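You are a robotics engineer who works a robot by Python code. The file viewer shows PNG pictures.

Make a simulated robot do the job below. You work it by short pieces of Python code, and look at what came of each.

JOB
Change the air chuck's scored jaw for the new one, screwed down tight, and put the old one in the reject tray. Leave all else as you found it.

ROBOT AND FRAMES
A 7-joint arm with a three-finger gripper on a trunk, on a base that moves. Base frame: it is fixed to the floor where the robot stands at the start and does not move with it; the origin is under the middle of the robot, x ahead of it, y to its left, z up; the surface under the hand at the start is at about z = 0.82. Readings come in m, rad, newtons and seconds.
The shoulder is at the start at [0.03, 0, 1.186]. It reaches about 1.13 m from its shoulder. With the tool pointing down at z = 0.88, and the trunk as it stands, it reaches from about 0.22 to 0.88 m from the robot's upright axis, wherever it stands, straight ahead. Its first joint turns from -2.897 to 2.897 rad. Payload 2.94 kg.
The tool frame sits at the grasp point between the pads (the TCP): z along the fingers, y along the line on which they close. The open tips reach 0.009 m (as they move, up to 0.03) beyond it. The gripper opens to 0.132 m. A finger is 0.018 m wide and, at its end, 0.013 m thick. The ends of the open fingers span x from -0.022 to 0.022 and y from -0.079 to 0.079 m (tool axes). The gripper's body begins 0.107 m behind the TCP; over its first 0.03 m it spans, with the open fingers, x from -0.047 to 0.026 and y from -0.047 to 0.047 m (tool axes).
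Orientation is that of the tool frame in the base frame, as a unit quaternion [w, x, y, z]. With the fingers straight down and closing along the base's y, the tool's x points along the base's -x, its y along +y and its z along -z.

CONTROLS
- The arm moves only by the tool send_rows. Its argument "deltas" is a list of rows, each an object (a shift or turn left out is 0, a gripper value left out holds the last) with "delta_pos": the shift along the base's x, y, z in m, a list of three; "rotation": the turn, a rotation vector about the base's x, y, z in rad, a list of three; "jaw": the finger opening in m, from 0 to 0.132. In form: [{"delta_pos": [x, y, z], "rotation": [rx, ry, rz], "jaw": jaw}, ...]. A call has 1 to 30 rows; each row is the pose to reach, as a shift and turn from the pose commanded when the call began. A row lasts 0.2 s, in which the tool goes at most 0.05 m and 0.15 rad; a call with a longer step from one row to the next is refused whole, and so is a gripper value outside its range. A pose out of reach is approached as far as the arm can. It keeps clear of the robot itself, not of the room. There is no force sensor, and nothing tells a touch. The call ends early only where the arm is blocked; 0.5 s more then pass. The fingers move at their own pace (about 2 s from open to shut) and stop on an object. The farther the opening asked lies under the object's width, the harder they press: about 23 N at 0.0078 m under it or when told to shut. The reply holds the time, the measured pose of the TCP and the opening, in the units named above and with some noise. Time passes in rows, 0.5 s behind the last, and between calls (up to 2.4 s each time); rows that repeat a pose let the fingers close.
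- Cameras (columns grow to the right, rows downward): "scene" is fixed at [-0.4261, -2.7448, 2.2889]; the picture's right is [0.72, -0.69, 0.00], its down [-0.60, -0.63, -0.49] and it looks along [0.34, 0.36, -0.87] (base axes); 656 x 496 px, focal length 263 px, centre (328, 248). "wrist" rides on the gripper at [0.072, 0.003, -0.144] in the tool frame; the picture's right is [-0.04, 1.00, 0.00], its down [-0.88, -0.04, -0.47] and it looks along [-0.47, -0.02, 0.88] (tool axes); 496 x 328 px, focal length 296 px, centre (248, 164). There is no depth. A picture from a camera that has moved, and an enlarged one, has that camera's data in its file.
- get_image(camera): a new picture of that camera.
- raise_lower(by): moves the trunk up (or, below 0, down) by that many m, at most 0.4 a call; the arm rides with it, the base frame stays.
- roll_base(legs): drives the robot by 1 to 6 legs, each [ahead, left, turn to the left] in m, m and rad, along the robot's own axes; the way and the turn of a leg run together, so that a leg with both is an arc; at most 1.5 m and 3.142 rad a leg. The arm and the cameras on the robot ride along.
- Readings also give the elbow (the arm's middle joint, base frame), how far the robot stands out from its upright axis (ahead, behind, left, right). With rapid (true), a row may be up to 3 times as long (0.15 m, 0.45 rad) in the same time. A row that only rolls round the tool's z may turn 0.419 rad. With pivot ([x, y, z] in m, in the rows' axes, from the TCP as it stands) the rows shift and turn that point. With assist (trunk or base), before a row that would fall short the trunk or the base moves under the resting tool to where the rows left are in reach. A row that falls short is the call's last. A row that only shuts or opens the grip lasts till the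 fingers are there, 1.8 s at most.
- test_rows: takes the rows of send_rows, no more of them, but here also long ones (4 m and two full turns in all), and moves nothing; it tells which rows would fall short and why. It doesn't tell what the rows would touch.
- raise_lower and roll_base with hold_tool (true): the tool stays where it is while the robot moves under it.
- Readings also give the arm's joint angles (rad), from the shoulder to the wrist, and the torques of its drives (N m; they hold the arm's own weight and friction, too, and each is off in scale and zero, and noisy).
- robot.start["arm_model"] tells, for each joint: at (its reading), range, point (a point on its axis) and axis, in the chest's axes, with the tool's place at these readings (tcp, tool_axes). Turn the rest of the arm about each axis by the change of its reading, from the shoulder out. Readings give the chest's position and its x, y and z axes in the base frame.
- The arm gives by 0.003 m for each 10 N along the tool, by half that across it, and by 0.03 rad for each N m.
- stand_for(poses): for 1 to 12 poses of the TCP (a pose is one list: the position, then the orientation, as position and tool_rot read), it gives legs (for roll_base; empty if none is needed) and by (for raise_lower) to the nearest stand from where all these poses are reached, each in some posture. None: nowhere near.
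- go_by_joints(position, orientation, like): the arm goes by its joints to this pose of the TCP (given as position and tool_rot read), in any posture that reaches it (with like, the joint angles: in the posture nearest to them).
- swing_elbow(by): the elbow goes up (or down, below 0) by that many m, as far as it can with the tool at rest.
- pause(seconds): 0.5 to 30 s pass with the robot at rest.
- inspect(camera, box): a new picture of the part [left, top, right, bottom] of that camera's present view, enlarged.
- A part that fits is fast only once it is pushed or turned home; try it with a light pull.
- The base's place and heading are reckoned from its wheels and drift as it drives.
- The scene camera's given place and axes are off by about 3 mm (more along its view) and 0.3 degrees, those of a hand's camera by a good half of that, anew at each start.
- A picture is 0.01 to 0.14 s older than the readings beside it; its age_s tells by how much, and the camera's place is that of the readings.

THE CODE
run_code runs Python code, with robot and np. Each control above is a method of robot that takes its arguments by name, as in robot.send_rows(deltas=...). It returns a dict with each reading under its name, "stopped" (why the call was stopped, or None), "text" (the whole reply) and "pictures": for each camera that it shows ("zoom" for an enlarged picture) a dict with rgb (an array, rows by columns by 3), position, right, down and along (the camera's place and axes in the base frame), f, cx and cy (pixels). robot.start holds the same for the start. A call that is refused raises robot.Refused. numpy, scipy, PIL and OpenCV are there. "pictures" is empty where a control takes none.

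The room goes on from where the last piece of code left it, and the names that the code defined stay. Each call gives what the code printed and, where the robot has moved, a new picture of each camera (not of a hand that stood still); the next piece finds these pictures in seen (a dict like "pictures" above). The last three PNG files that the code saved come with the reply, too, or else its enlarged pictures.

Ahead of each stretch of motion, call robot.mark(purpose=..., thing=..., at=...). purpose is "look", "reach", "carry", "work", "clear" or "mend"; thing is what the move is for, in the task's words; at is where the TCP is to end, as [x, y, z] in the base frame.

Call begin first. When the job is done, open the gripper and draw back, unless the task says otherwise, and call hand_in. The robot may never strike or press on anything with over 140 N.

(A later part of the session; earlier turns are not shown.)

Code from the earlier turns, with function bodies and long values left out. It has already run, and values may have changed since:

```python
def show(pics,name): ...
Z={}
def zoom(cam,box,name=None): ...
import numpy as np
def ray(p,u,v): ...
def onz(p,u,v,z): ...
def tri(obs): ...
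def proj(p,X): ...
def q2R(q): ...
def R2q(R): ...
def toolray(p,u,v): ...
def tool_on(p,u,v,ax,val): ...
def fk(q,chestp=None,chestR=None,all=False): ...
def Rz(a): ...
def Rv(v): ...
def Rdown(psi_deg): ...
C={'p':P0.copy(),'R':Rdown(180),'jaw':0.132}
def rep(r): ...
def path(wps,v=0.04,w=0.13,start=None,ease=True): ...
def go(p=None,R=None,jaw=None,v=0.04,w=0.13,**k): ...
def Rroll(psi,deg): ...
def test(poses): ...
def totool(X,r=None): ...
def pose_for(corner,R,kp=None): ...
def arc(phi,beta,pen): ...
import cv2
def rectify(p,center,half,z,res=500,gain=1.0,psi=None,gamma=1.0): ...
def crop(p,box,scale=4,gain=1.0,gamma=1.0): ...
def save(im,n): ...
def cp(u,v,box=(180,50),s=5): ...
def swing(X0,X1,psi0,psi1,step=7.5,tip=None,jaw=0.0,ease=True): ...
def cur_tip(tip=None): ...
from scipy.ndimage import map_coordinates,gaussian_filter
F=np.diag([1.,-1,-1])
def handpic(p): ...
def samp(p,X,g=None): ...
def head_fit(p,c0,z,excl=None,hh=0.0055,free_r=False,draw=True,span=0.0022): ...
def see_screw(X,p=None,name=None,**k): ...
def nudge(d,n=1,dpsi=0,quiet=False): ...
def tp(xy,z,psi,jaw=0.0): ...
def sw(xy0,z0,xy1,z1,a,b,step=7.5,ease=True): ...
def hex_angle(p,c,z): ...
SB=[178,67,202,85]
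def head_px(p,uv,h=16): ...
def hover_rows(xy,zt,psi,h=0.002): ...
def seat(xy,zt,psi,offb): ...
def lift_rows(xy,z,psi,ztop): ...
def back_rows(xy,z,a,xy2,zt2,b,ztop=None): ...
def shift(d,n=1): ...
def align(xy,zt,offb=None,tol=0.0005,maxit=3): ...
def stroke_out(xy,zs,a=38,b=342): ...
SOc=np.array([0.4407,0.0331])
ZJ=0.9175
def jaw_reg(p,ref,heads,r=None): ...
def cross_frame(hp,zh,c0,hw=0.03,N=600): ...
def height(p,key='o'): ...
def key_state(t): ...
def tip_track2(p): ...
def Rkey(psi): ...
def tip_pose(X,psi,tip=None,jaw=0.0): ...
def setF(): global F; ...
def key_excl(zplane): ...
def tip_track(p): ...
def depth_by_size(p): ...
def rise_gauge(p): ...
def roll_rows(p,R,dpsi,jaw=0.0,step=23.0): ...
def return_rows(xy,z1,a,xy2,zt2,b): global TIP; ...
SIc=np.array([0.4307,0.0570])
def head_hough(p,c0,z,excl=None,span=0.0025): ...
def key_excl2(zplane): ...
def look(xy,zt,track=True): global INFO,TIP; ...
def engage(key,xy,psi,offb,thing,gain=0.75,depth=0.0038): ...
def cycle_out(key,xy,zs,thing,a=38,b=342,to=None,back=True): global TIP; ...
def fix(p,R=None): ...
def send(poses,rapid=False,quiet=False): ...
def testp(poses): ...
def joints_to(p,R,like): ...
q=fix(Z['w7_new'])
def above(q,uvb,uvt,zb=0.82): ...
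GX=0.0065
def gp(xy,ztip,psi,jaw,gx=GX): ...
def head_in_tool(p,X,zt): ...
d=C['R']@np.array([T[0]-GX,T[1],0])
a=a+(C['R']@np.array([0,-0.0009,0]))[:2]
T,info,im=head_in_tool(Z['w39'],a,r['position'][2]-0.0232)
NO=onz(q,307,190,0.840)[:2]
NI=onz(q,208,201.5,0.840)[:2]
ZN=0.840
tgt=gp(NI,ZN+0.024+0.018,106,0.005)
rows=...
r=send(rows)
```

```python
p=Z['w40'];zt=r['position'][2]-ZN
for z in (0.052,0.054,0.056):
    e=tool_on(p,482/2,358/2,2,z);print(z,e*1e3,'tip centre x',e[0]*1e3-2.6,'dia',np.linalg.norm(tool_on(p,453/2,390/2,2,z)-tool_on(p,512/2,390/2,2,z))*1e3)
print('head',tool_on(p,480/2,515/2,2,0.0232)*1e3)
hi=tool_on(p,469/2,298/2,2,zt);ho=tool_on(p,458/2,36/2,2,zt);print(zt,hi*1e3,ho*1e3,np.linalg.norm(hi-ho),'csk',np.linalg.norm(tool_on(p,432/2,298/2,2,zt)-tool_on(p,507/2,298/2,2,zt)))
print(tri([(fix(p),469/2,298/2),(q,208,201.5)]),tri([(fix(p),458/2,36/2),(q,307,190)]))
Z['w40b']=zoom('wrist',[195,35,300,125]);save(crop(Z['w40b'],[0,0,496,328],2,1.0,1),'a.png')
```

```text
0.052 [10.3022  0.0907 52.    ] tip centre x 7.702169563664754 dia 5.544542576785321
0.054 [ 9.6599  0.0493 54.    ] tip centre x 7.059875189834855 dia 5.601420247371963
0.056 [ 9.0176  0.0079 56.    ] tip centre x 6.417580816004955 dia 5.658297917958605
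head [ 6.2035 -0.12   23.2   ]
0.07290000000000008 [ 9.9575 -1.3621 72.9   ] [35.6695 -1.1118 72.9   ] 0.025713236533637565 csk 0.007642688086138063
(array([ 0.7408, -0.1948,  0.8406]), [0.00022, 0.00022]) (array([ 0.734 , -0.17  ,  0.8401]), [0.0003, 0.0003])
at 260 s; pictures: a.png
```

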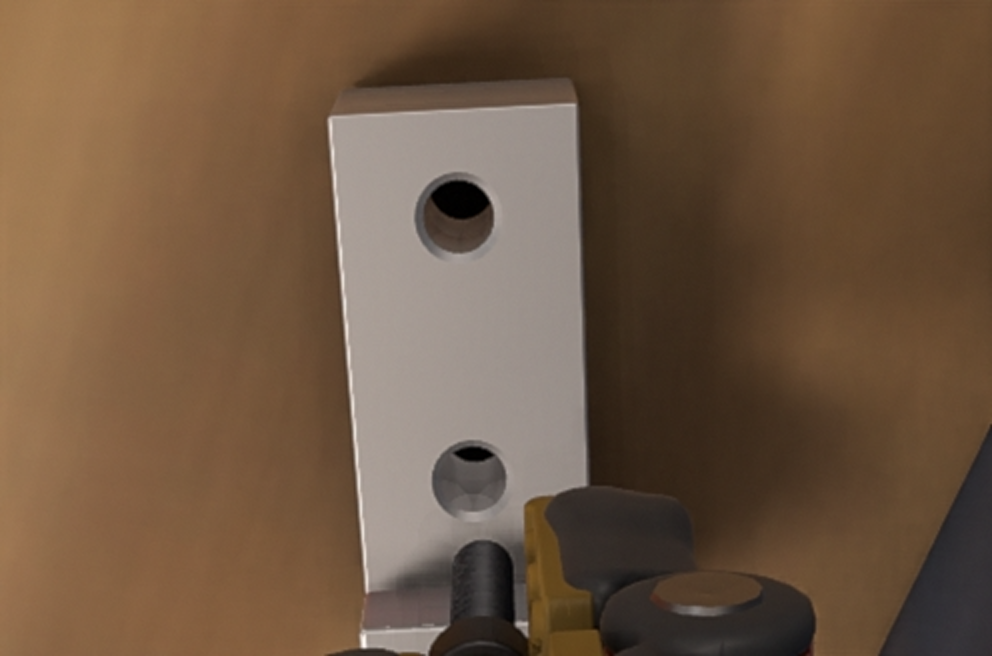

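```python
STIP=np.array([0.0069,0.00005,0.054])
a=NI+np.array([-0.00215,0.0024])*0.55
r=send(path([gp(a,ZN+0.024+0.002,106,0.005)],v=0.005))
Z['w41']=zoom('wrist',[215,75,275,135]);save(crop(Z['w41'],[100,0,400,328],3,1.2,0.9),'a.png')
def hole_fit(p,g,z,radii=((0.0037,0.00395),(0.0032,0.00345)),span=0.003,excl=None):
    hp=handpic(p);gg=np.log(gaussian_filter(p['rgb'].astype(float).mean(2),0.6)+10)
    th=np.radians(np.arange(0,360,4.));e=np.c_[np.cos(th),np.sin(th)];c=(F@np.r_[g[:2],z])[:2]
    def val(G,r):
        X=G+e*r;return samp(hp,np.concatenate([X,np.full(X.shape[:-1]+(1,),-z)],-1).reshape(-1,3),gg).reshape(X.shape[:-1])
    for sp,st in ((span,0.0001),(0.0002,0.00002)):
        t=np.arange(-sp,sp+1e-9,st);G=np.stack(np.meshgrid(t,t,indexing='ij'),-1)[:,:,None,:]+c
        sc=sum(np.clip(val(G,r1)-val(G,r0),-0.02,0.1).sum(-1) for r0,r1 in radii)
        i,j=np.unravel_index(sc.argmax(),sc.shape);c=c+[t[i],t[j]]
    return F.T@np.r_[c,-z],[proj(hp,np.r_[c+x*radii[0][0]*1.035,-z]) for x in e[::3]]
h,pp=hole_fit(Z['w41'],STIP,r['position'][2]-ZN);print(h*1e3,(h-STIP)*1e3)
im=crop(Z['w41'],[100,0,400,328],3,1.2,0.9).copy()
for x in pp: cv2.circle(im,(int((x[0]-100)*3),int(x[1]*3)),2,(0,255,0),-1)
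save(im,'a.png')
```

```text
t 261.1 pos [0.742, -0.2012, 0.8972] err mm [-0.09 -0.55  2.7 ] rot err deg [-0.16 -0.02  0.01] gap 0.0086
   q [0.278, 0.853, 0.319, 1.101, -0.002, 0.862, 1.016] tau [-0.77, -37.38, -25.06, -12.94, 0.03, -0.18, -0.06]
[ 4.74 -0.05 57.2 ] [-2.16 -0.1   3.2 ]
at 261 s; pictures: scene, wrist, a.png
```

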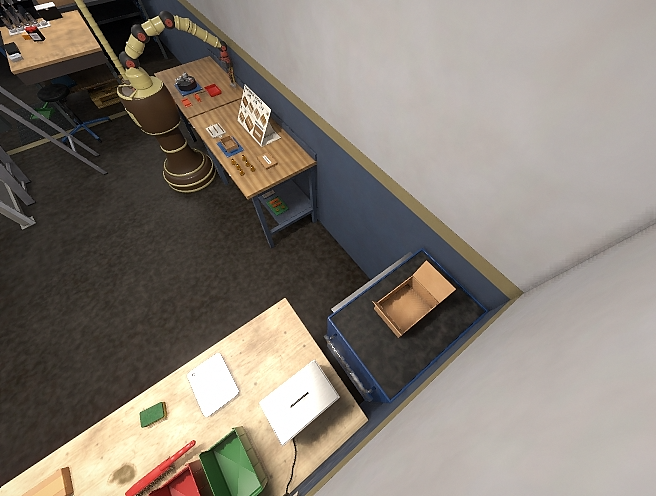

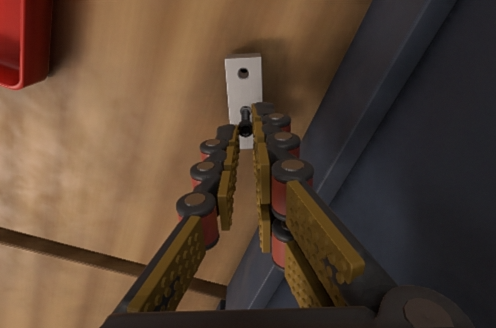

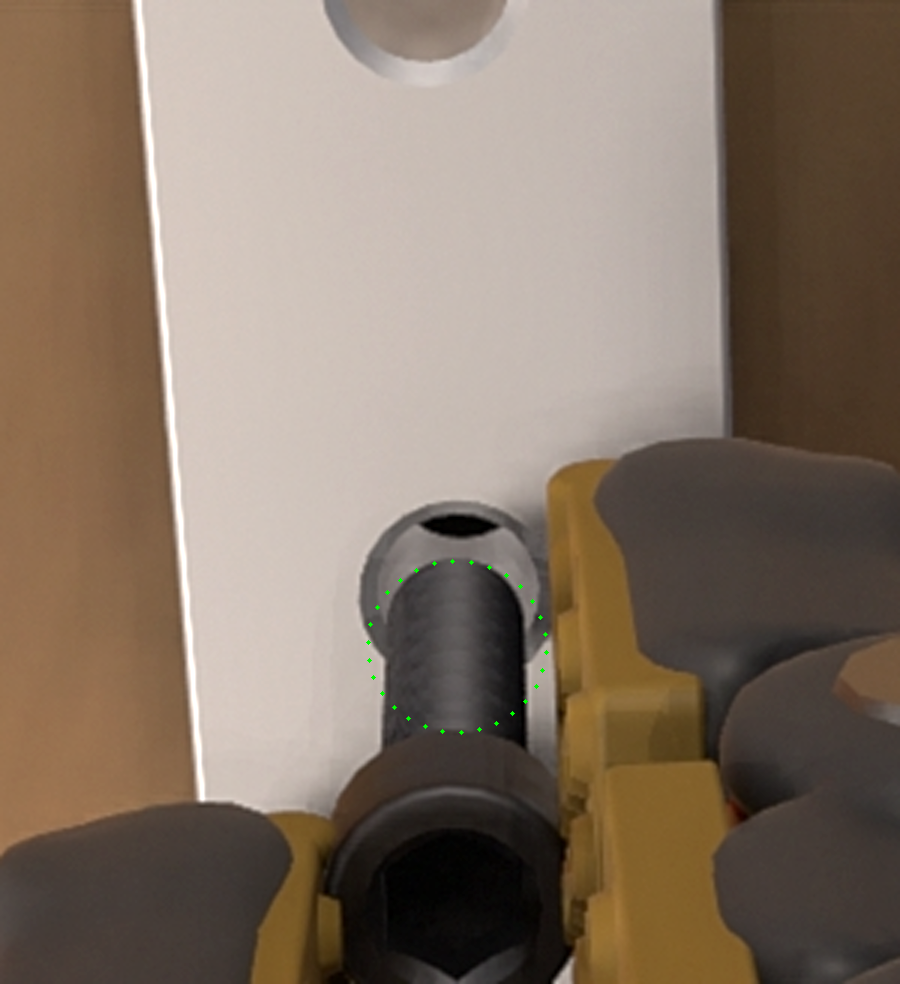

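```python
print((tool_on(Z['w41'],100+457/3,598/3,2,r['position'][2]-ZN)-STIP)*1e3)
r=send(path([gp(a,0.853,106,0.005)],v=0.003))
Z['w42']=zoom('wrist',[215,75,275,135]);save(crop(Z['w42'],[100,0,400,328],3,1.2,0.9),'a.png');save(zoom('scene',[215,72,245,95])['rgb'],'b.png')
```

```text
[ 0.0271 -0.0035  3.2   ]
t 262.4 pos [0.7423, -0.201, 0.8847] err mm [ 0.21 -0.35  3.2 ] rot err deg [-0.16 -0.02  0.01] gap 0.0086
   q [0.276, 0.866, 0.325, 1.096, -0.002, 0.846, 1.018] tau [-1.3, -38.25, -24.92, -12.98, -0.04, -0.13, -0.03]
at 262 s; pictures: scene, wrist, a.png, b.png
```

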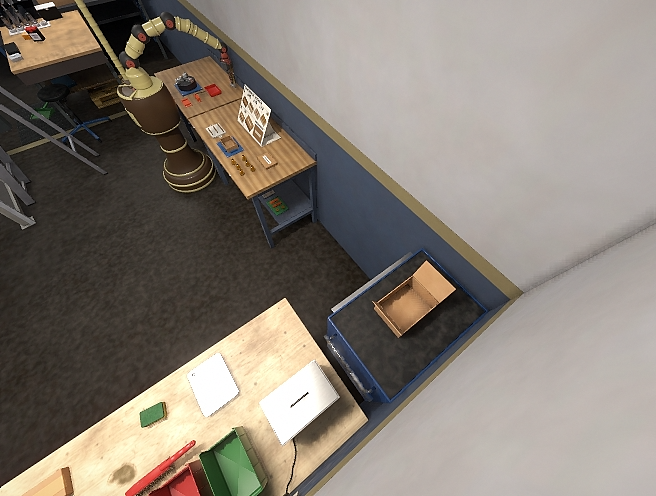

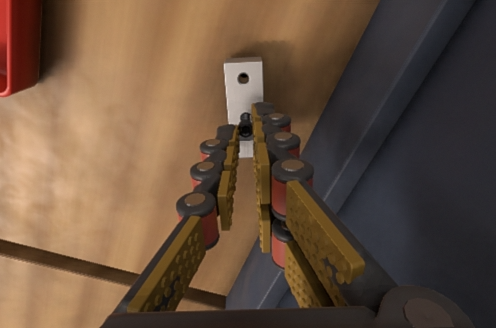

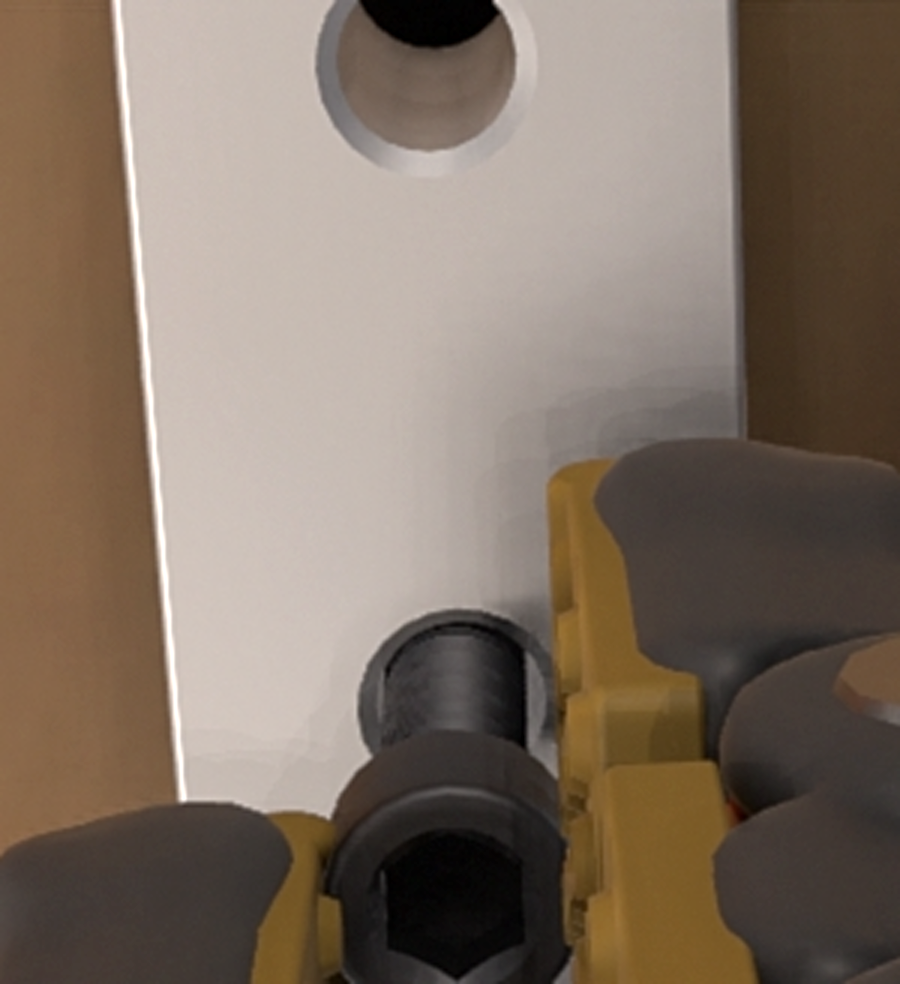

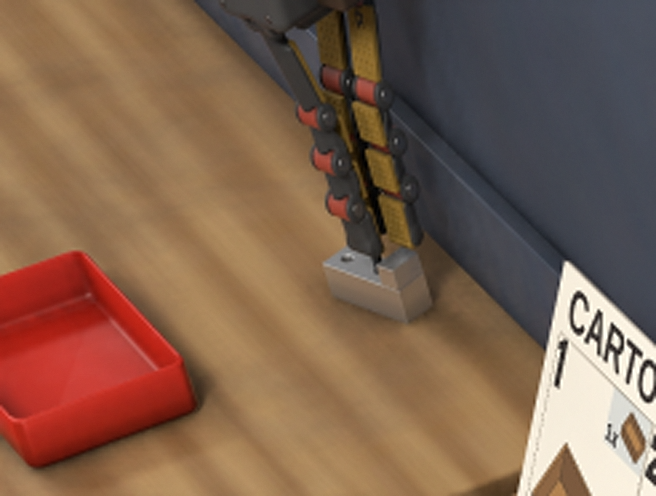

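```python
r=send([gp(a,0.851,106,0.005)],quiet=True)
robot.mark(purpose='clear',thing='outer screw',at=gp(a,0.87,106,0.015)[0].tolist())
r=send([(C['p'],C['R'],0.015)])
Z['w43']=zoom('wrist',[195,60,300,150]);save(crop(Z['w43'],[0,0,496,328],2,1.2,0.9),'a.png')
p=fix(Z['w30']);si=onz(p,269/2,274/2,0.928);so=onz(p,451/2,81/2,0.928)
st=[onz(p,u/2,v/2,0.9285) for u,v in [(108,273),(270,441),(193,522),(27,355)]]
u_=(st[3]+st[2]-st[0]-st[1]);u_/=np.linalg.norm(u_);v_=np.cross([0,0,1],u_)
print(np.degrees(np.arctan2(u_[1],u_[0])),np.degrees(np.arctan2(*(si-so)[[1,0]])),[(round((s-si)@u_*1e3,1),round((s-si)@v_*1e3,1)) for s in st])
def rect(x0,x1,y0,y1): return np.array([[x0,y0],[x1,y0],[x1,y1],[x0,y1]],float)
def sep(A,B):
    best=-1e9
    for P,Q in ((A,B),(B,A)):
        for i in range(4):
            e=P[(i+1)%4]-P[i];n=np.array([e[1],-e[0]])/np.linalg.norm(e)
            best=max(best,(Q@n).min()-(P@n).max(),(P@n).min()-(Q@n).max())
    return best
step=rect(11.4,23.6,-11.7,11.7)
for gx in (6.3,7.0,7.5):
  row=[]
  for th in (24,27,30,33,36):
    c_,s_=np.cos(np.radians(th)),np.sin(np.radians(th));M=np.array([[c_,-s_],[s_,c_]])  # rows: t, n in (u,v)
    m=[min(sep(rect(-9-gx,9-gx,g/2,g/2+13)@M,step) for g in (9.6,14)),min(sep(rect(-22-gx,22-gx,-g/2-13,-g/2)@M,step) for g in (9.6,14))]
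    row.append((th,round(m[0],1),round(m[1],1)))
  print(gx,[(t,float(x),float(y)) for t,x,y in row])
```

```text
t 263.7 pos [0.7416, -0.2006, 0.8821] err mm [-0.49  0.05  2.6 ] rot err deg [0.   0.   0.01] gap 0.0154
   q [0.276, 0.869, 0.326, 1.094, 0.0, 0.845, 1.016] tau [-1.24, -37.78, -24.74, -12.66, 0.02, -0.11, -0.03]
112.2812839963124 112.98260759416677 [(np.float64(12.0), np.float64(-11.4)), (np.float64(11.7), np.float64(11.8)), (np.float64(24.1), np.float64(12.2)), (np.float64(24.1), np.float64(-11.7))]
6.3 [(24, 3.0, -1.0), (27, 2.1, -0.4), (30, 1.3, 0.4), (33, 0.5, 1.2), (36, -0.4, 2.0)]
7.0 [(24, 3.7, -0.4), (27, 2.8, 0.2), (30, 2.0, 0.8), (33, 1.2, 1.4), (36, 0.3, 2.1)]
7.5 [(24, 4.2, 0.1), (27, 3.3, 0.7), (30, 2.5, 1.2), (33, 1.7, 1.9), (36, 0.8, 2.5)]
at 264 s; pictures: scene, wrist, a.png
```

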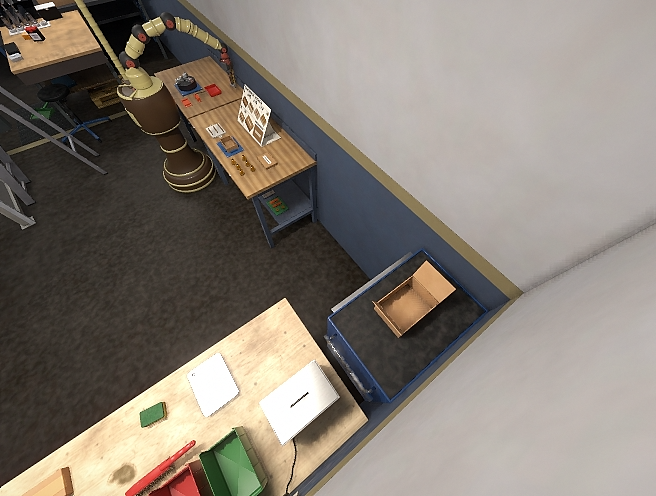

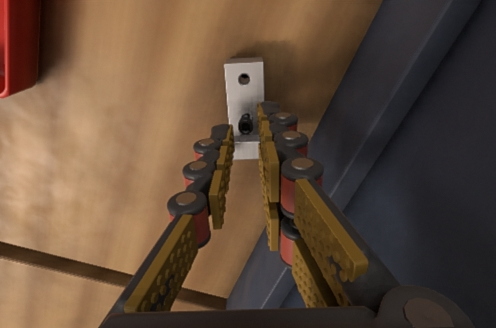

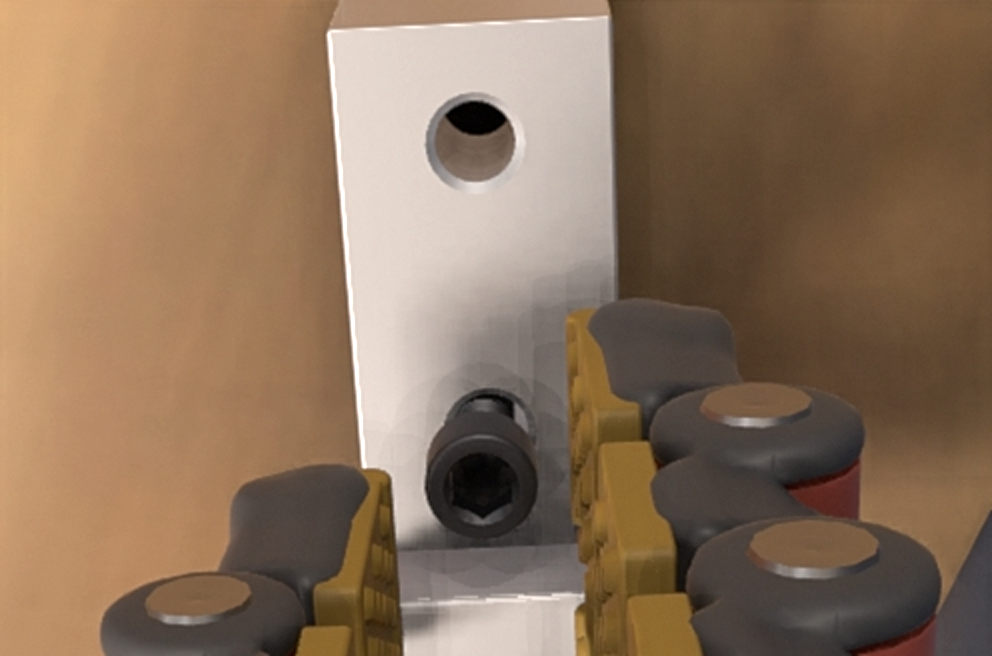

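```python
aN=a.copy()
GI=0.0070;PS=80.6
robot.mark(purpose='reach',thing='inner screw',at=gp(SIc,0.9205,PS,0.015,GI)[0].tolist())
rows=path([gp(a,0.866,106,0.015),gp(a+[-0.04,0.03],0.91,103,0.015),gp(SIc+[0.045,-0.035],0.95,85,0.015,GI),gp(SIc,0.945,PS,0.015,GI)],v=0.035)
rows+=path([gp(SIc,0.9325,PS,0.015,GI)],v=0.005,start=rows[-1])
r=send(rows)
Z['w44']=zoom('wrist',[185,70,305,170]);T,info,im=head_in_tool(Z['w44'],SIc,0.928);print(T*1e3,info)
save(crop(Z['w44'],[0,0,496,328],2,1.4,0.8),'a.png')
```

```text
t 268.3 pos [0.4288, 0.0494, 0.9625] err mm [-0.45 -0.04  1.5 ] rot err deg [-0.24  0.1   0.16] gap 0.0154
   q [-0.124, 0.038, 0.618, 2.025, -0.007, 0.457, 1.861] tau [-1.49, -18.12, -17.98, -8.2, -0.11, -0.12, 0.01]
[ 7.74 -0.24 34.5 ] {'score': 32.4, 'dark': 0.48}
at 268 s; pictures: scene, wrist, a.png
```

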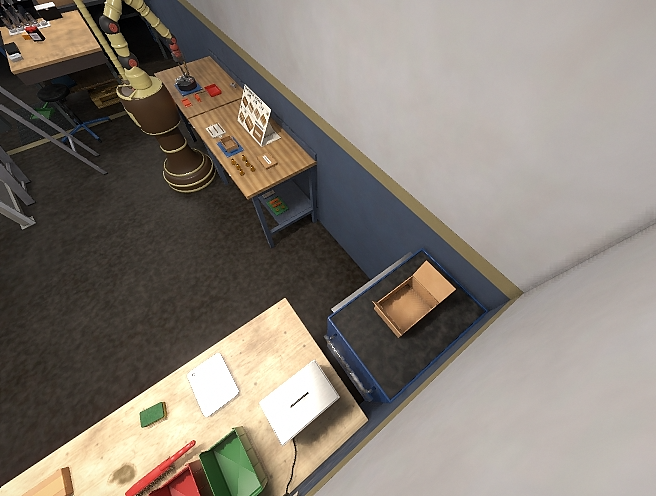

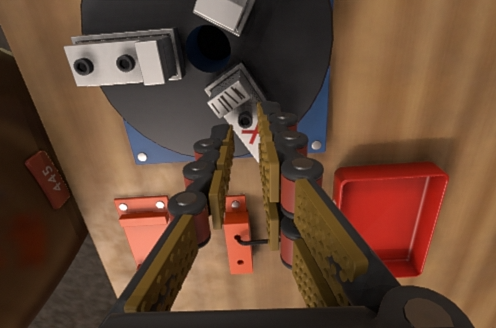

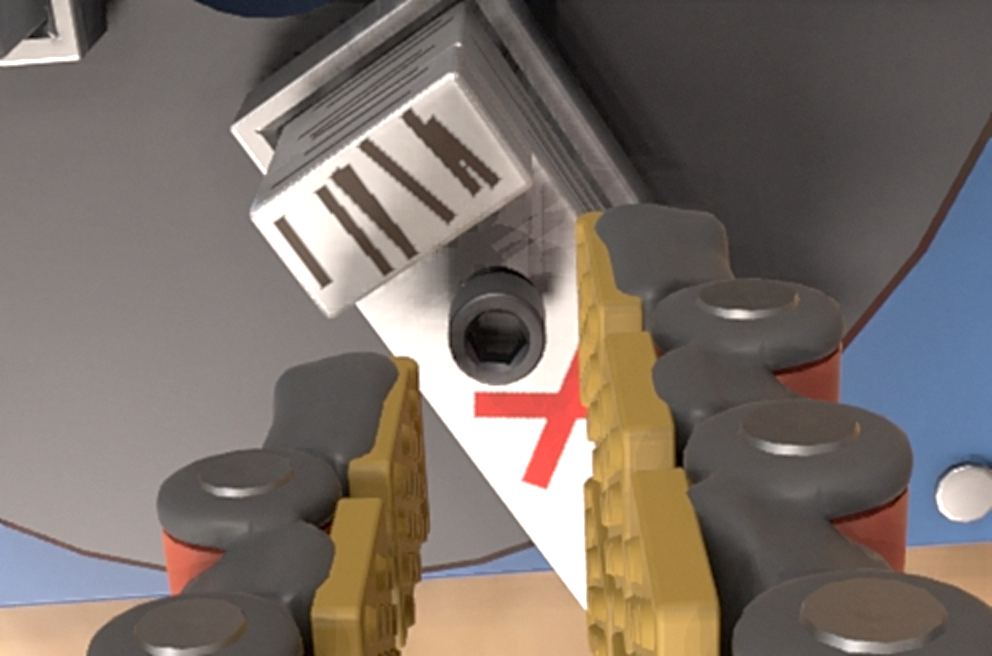

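```python
print([tool_on(Z['w44'],u/2,v/2,2,0.034)*1e3 for u,v in [(331,318),(531,185)]])
a=SIc+(C['R']@np.array([0.0003,-0.0002,0]))[:2]
r=send(path([gp(a,0.9212,PS,0.015,GI)],v=0.004))
Z['w45']=zoom('wrist',[185,70,305,170]);T,info,im=head_in_tool(Z['w45'],a,0.928);print(T*1e3,info)
save(crop(Z['w45'],[0,0,496,328],2,1.4,0.8),'a.png')
```

```text
[array([ 10.75  , -15.9364,  34.    ]), array([22.7796,  3.6761, 34.    ])]
t 269.4 pos [0.4293, 0.0482, 0.951] err mm [ 0.2  -1.56  1.3 ] rot err deg [-0.4   0.11  0.16] gap 0.0154
   q [-0.122, 0.059, 0.632, 2.016, -0.007, 0.431, 1.859] tau [-0.97, -18.92, -18.07, -8.22, -0.14, -0.18, -0.07]
[ 8.3  -1.02 23.  ] {'score': 29.3, 'dark': 0.45}
at 269 s; pictures: scene, wrist, a.png
```

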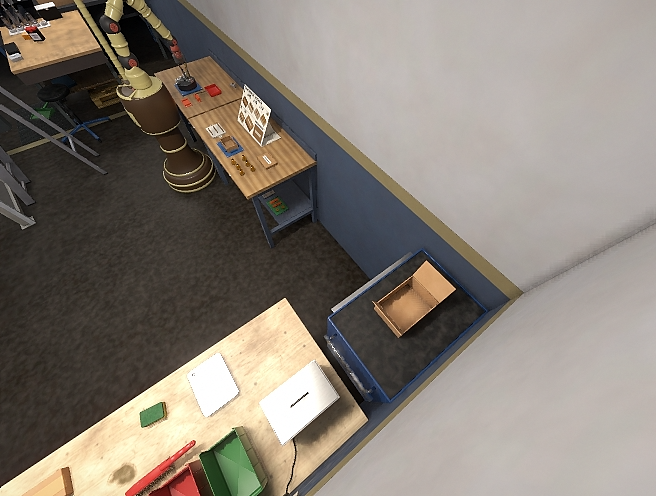

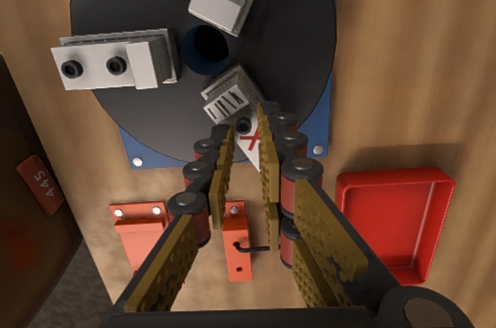

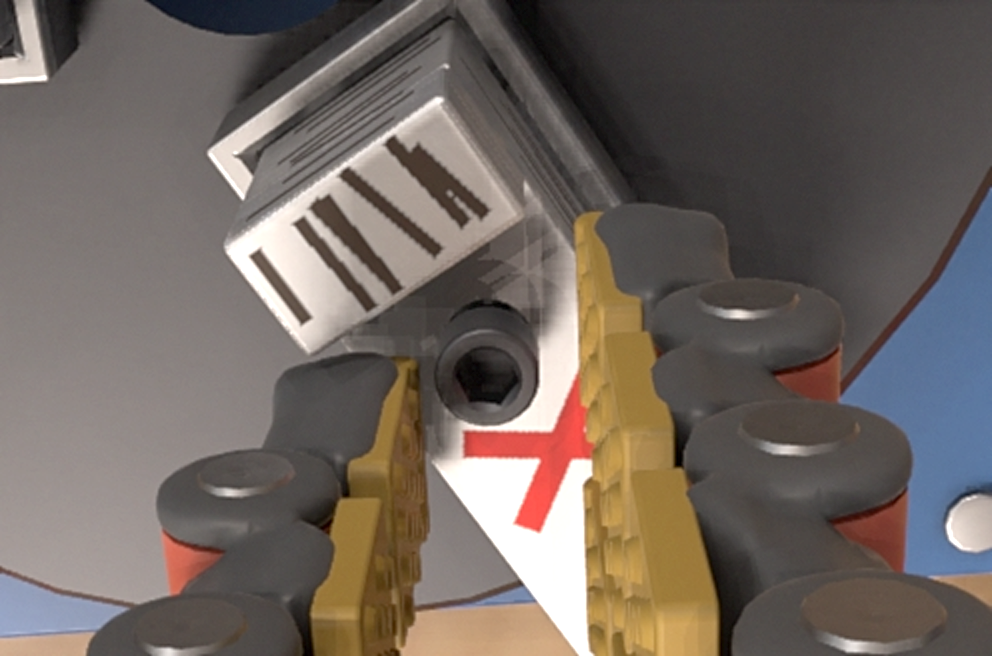

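```python
a=a+(C['R']@np.array([0.0011,-0.0007,0]))[:2]
r=send([gp(a,0.9212,PS,0.015,GI)]*2)
Z['w46']=zoom('wrist',[185,70,305,170]);T,info,im=head_in_tool(Z['w46'],a,0.928);print(T*1e3,info)
if 0.0056<T[0]<0.0076:
    r=send([(C['p'],C['R'],0.005)])
    Z['w46']=zoom('wrist',[185,70,305,170]);T,info,im=head_in_tool(Z['w46'],a,0.928);print(T*1e3,info)
save(crop(Z['w46'],[0,0,496,328],2,1.4,0.8),'a.png')
```

```text
t 270.0 pos [0.4289, 0.0514, 0.9513] err mm [0.31 0.44 1.6 ] rot err deg [-0.32  0.03  0.32] gap 0.0154
   q [-0.126, 0.058, 0.632, 2.018, -0.009, 0.433, 1.864] tau [-1.53, -17.84, -18.08, -8.42, -0.14, 0.09, 0.01]
[ 7.28 -0.14 23.3 ] {'score': 29.0, 'dark': 0.54}
t 270.7 pos [0.429, 0.0517, 0.9508] err mm [0.41 0.74 1.1 ] rot err deg [-0.24  0.1  -0.17] gap 0.0099
   q [-0.127, 0.059, 0.632, 2.016, -0.01, 0.433, 1.874] tau [-1.01, -17.68, -18.08, -9.23, -0.07, -0.1, -0.02]
[ 7.06  0.02 22.8 ] {'score': 29.5, 'dark': 0.47}
at 271 s; pictures: scene, wrist, a.png
```

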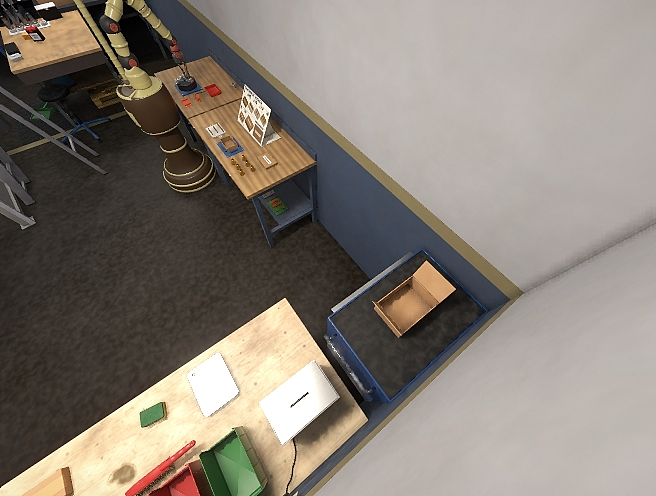

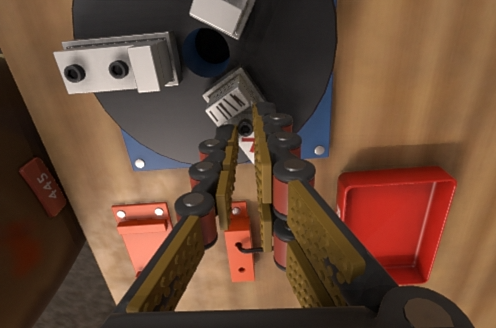

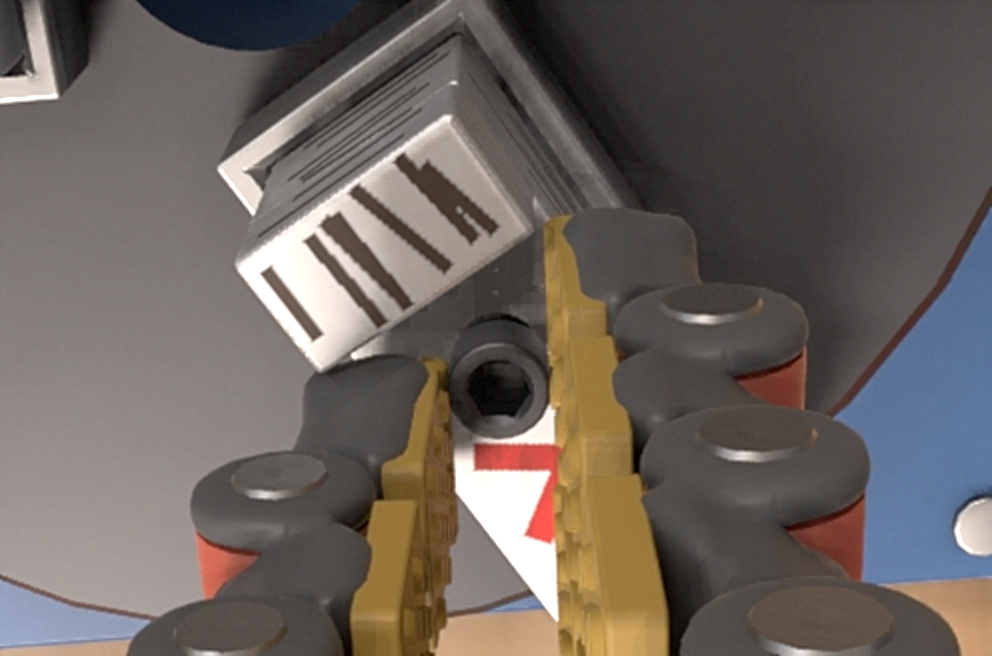

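```python
robot.mark(purpose='carry',thing='inner screw',at=gp(a,0.951,PS,0.005,GI)[0].tolist())
r=send([gp(a,0.9212,PS,0.005,GI)]*2+path([gp(a,0.9312,PS,0.005,GI)],v=0.003))
Z['w47']=zoom('wrist',[185,70,305,170]);T,info,im=head_in_tool(Z['w47'],a,r['position'][2]-0.0228);print(T*1e3,info)
save(crop(Z['w47'],[0,0,496,328],2,1.4,0.8),'a.png');save(zoom('scene',SB)['rgb'],'b.png')
```

```text
t 272.6 pos [0.43, 0.0512, 0.9614] err mm [1.41 0.24 1.7 ] rot err deg [-0.24  0.1  -0.17] gap 0.0099
   q [-0.129, 0.04, 0.62, 2.025, -0.01, 0.457, 1.876] tau [-2.04, -17.6, -18.26, -8.6, -0.1, 0.0, -0.01]
[ 7.06  0.02 22.8 ] {'score': 27.4, 'dark': 0.48}
at 273 s; pictures: scene, wrist, a.png, b.png
```

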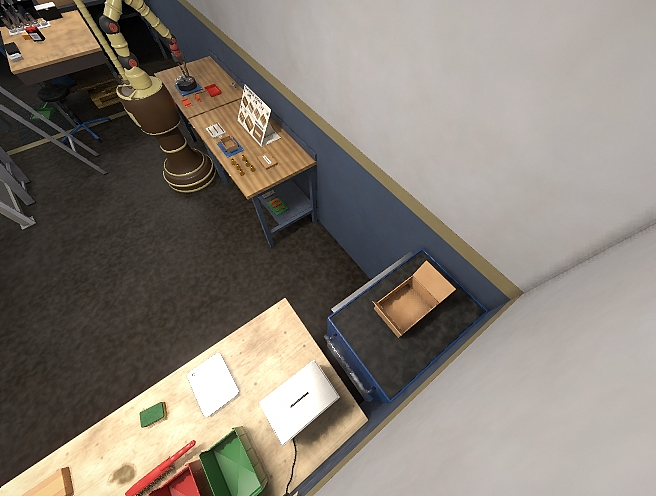

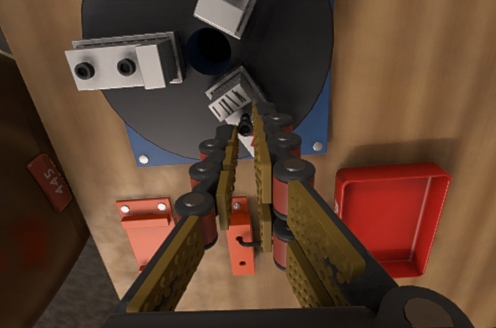

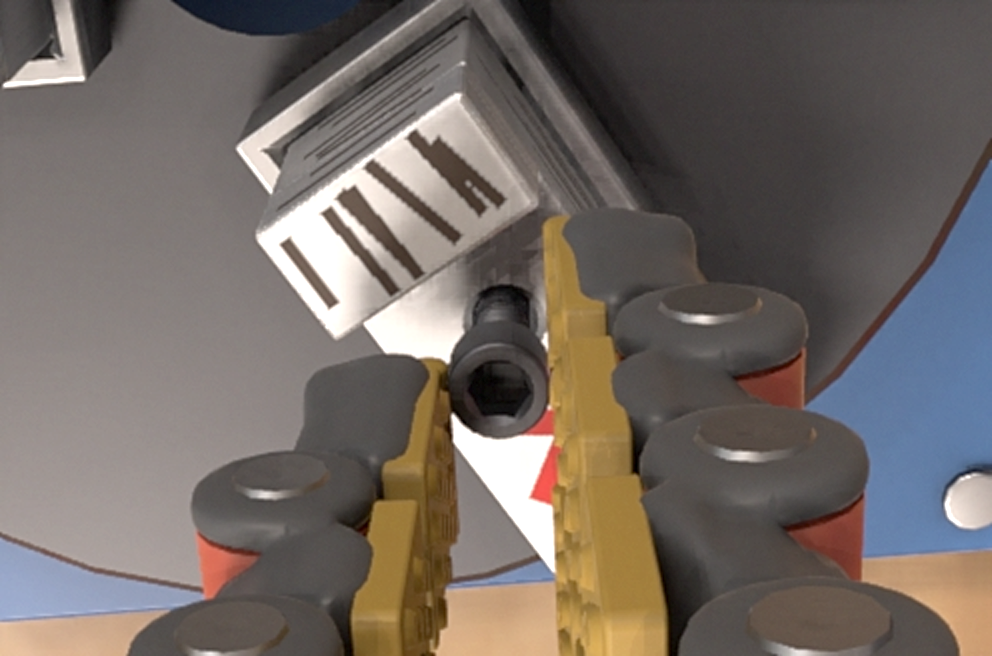

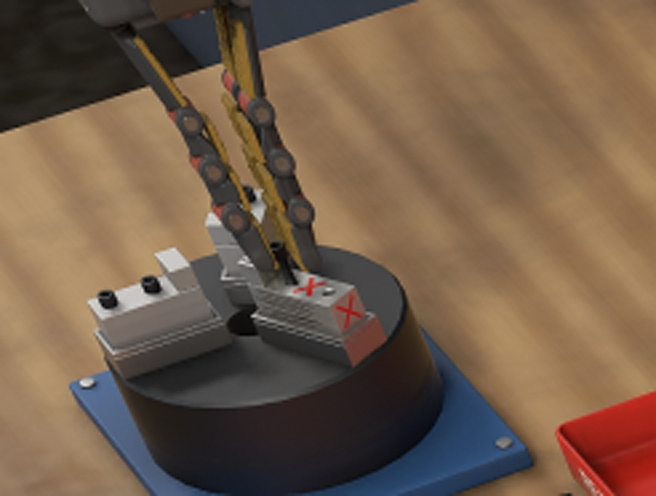

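```python
b=NO+(aN-NI)
robot.mark(purpose='carry',thing='inner screw',at=gp(b,0.852,106,0.005,GI)[0].tolist())
rows=path([gp(a,0.952,PS,0.005,GI)],v=0.006)
rows+=path([gp(a+[0.025,-0.015],0.964,83,0.005,GI),gp(b+[-0.04,0.025],0.92,103,0.005,GI),gp(b+[-0.002,0.002],0.89,106,0.005,GI)],v=0.035,start=rows[-1])
rows+=path([gp(b,ZN+0.024+0.003,106,0.005,GI)],v=0.007,start=rows[-1])
r=send(rows)
Z['w48']=zoom('wrist',[215,75,275,135]);save(crop(Z['w48'],[100,0,400,328],3,1.2,0.9),'a.png')
```

```text
t 278.2 pos [0.7358, -0.1772, 0.8972] err mm [ 0.81 -1.26  1.7 ] rot err deg [0.23 0.11 0.1 ] gap 0.0099
   q [0.248, 0.808, 0.36, 1.127, 0.005, 0.841, 1.038] tau [-1.95, -37.02, -24.57, -11.98, 0.01, -0.12, 0.07]
at 278 s; pictures: scene, wrist, a.png
```

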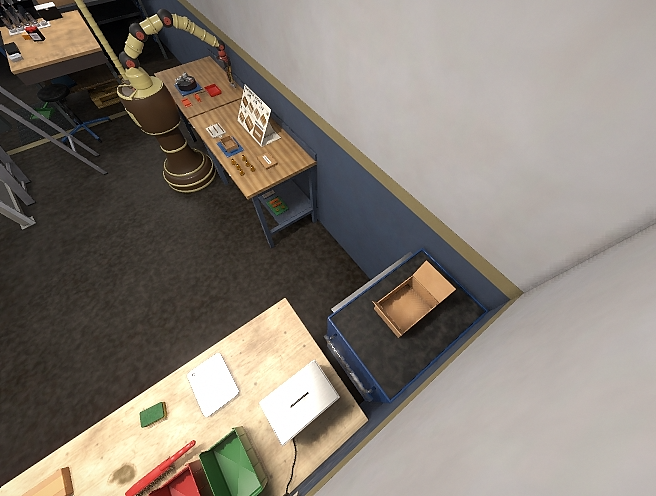

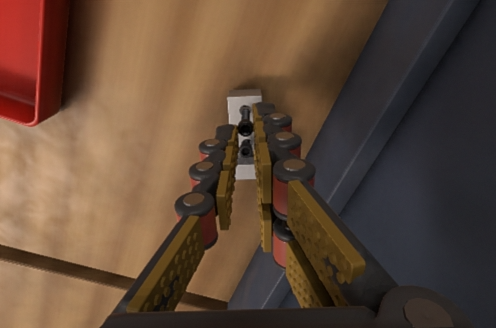

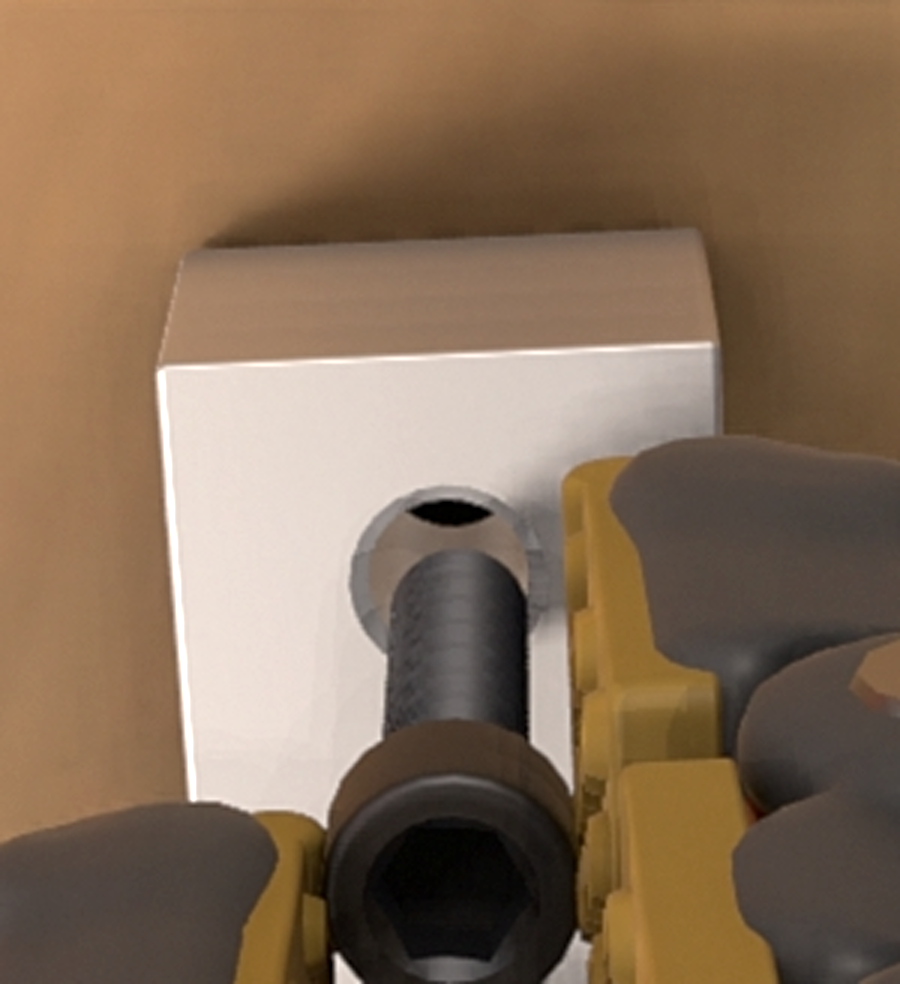

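```python
b=b+(C['R']@np.array([0.0001,-0.0003,0]))[:2]
r=send(path([gp(b,0.8525,106,0.005,GI)],v=0.003))
Z['w49']=zoom('wrist',[215,75,275,135]);save(crop(Z['w49'],[100,0,400,328],3,1.2,0.9),'a.png')
```

```text
t 279.8 pos [0.7338, -0.1752, 0.8827] err mm [-0.87  0.73  1.7 ] rot err deg [0.23 0.11 0.1 ] gap 0.0099
   q [0.248, 0.826, 0.368, 1.122, 0.005, 0.82, 1.038] tau [-1.96, -36.33, -25.66, -12.59, -0.07, 0.01, 0.0]
at 280 s; pictures: scene, wrist, a.png
```

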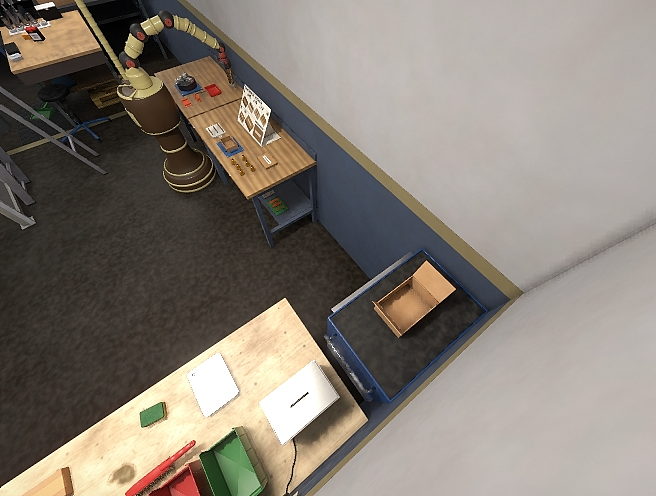

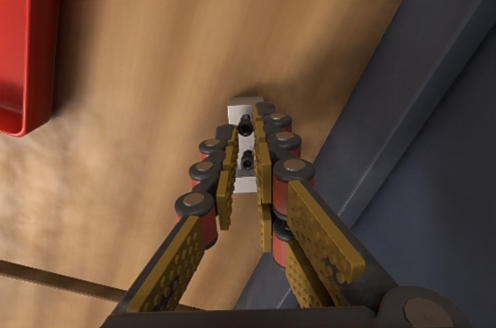

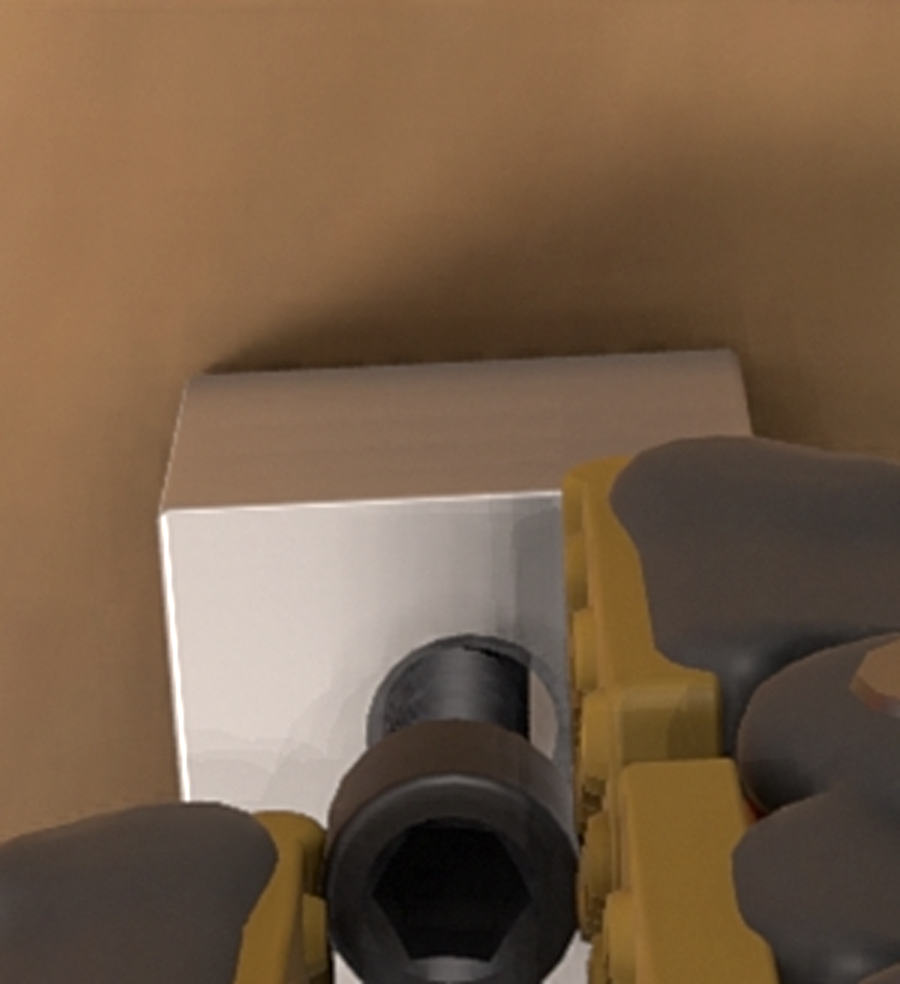

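```python
print('rim',tri([(fix(Z['w45']),208/2,153/2),(fix(Z['w30']),25/2,305/2)]),tri([(fix(Z['w45']),208/2,153/2),(fix(Z['w30']),219/2,502/2)]))
print('rim2',tri([(fix(Z['w16_a']),408/2,3/2),(fix(Z['w20']),725/2,1)]))
print([onz(fix(Z['w7']),u,v,0.85) for u,v in [(3,48),(166,82),(150,177),(11,141)]])
print(tri([(fix(Z['w7']),163,85),(Z['s_tray'],65,170)]))
robot.mark(purpose='clear',thing='inner screw',at=gp(b,0.87,106,0.034,GI)[0].tolist())
r=send([(C['p'],C['R'],0.016)],quiet=True)
Z['w50']=zoom('wrist',[195,85,300,195]);save(crop(Z['w50'],[0,0,496,328],2,1.2,0.9),'b.png')
PJ=112.7;uJ=np.array([np.cos(np.radians(PJ)),np.sin(np.radians(PJ))])
JG=SIc-uJ*0.004
robot.mark(purpose='reach',thing='old jaw',at=gp(JG,0.905,PJ,0.036,0)[0].tolist())
rows=path([gp(b,0.866,106,0.016,GI),gp(b+[-0.04,0.03],0.91,107,0.036,GI),gp(JG+[0.045,-0.035],0.95,111,0.036,0),gp(JG,0.945,PJ,0.036,0)],v=0.035)
rows+=path([gp(JG,0.932,PJ,0.036,0)],v=0.007,start=rows[-1])
r=send(rows)
Z['w51']=zoom('wrist',[170,60,330,190]);save(crop(Z['w51'],[0,0,496,328],2,1.3,0.8),'a.png')
```

```text
rim (array([0.4254, 0.0825, 0.9385]), [0.01248, 0.01248]) (array([0.4048, 0.0761, 0.8993]), [8e-05, 8e-05])
rim2 (array([0.4457, 0.0023, 0.5737]), [0.00528, 0.00528])
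[array([ 0.4888, -0.1972,  0.85  ]), array([ 0.5004, -0.0455,  0.85  ]), array([ 0.6132, -0.0638,  0.85  ]), array([ 0.5871, -0.2132,  0.85  ])]
(array([ 0.5067, -0.0487,  0.8527]), [0.0036, 0.0036])
t 284.6 pos [0.4337, 0.0518, 0.9639] err mm [ 1.37 -0.79  3.4 ] rot err deg [-0.06 -0.1  -0.11] gap 0.036
   q [-0.127, 0.028, 0.641, 2.004, 0.0, 0.464, 1.306] tau [-1.7, -17.79, -18.03, -8.63, 0.09, -0.11, -0.02]
at 285 s; pictures: scene, wrist, b.png, a.png
```

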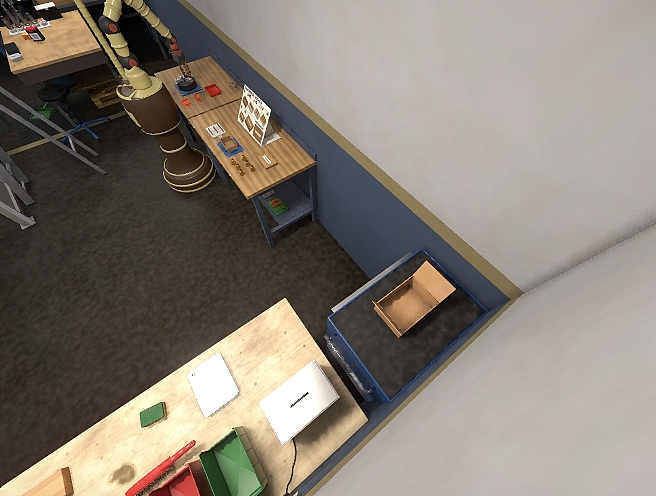

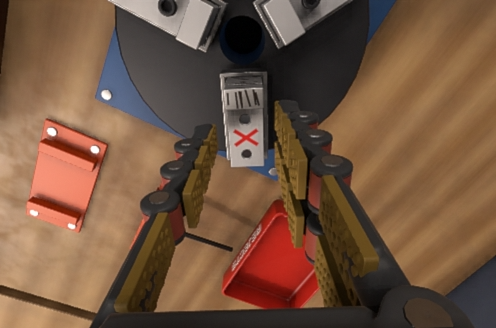

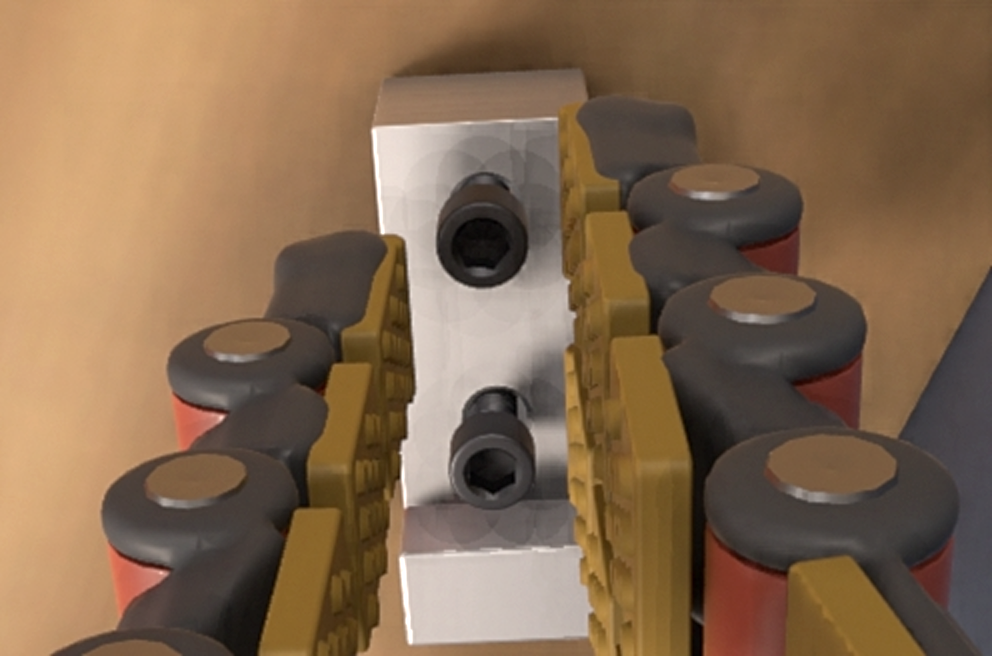

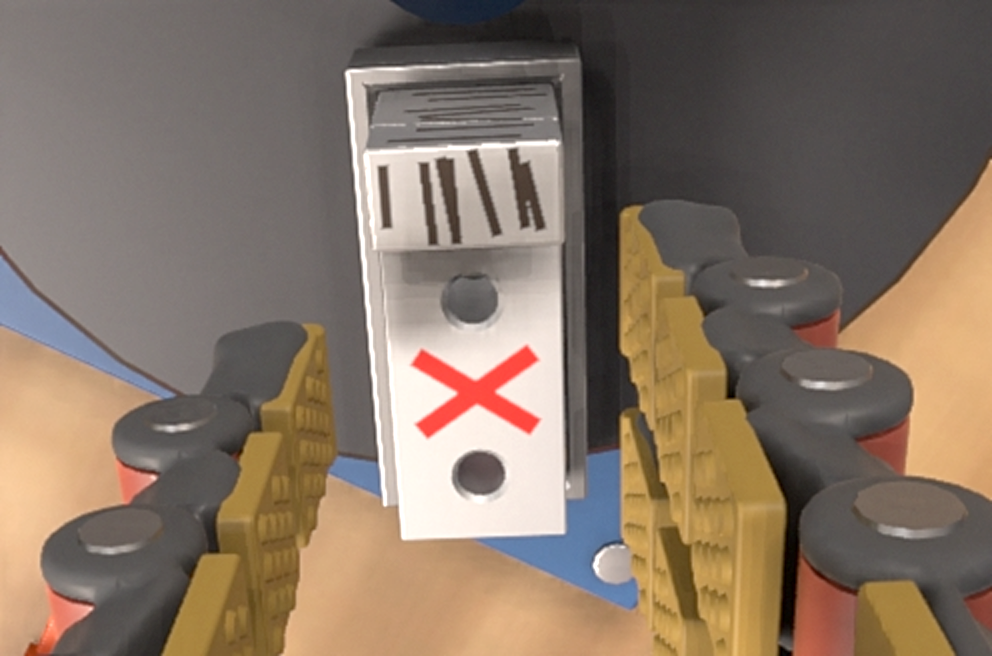

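```python
p=Z['w51'];zt=r['position'][2]-ZJ
hi=tool_on(p,470/2,299/2,2,zt);ho=tool_on(p,479/2,475/2,2,zt);print(hi*1e3,ho*1e3,np.linalg.norm(hi-ho),np.degrees(np.arctan2((hi-ho)[1],(hi-ho)[0])))
a=JG+(C['R']@np.array([0,(hi[1]+ho[1])/2*0.6,0]))[:2]
r=send(path([gp(a,0.9035,PJ,0.036,0)],v=0.008),quiet=True)
r=send([(C['p'],C['R'],0.0)])
Z['w52']=zoom('wrist',[170,70,330,200]);save(crop(Z['w52'],[0,0,496,328],2,1.3,0.8),'a.png')
```

```text
[ 5.1026 -0.6385 46.4   ] [-21.0704  -0.6549  46.4   ] 0.026173005321426867 0.03602684680146242
t 286.9 pos [0.4324, 0.0526, 0.9339] err mm [0.43 0.16 1.9 ] rot err deg [-0.16 -0.03 -0.11] gap 0.0239
   q [-0.129, 0.075, 0.675, 1.984, -0.005, 0.403, 1.311] tau [-1.67, -18.82, -17.94, -8.19, -0.16, -0.18, 0.06]
at 287 s; pictures: scene, wrist, a.png
```

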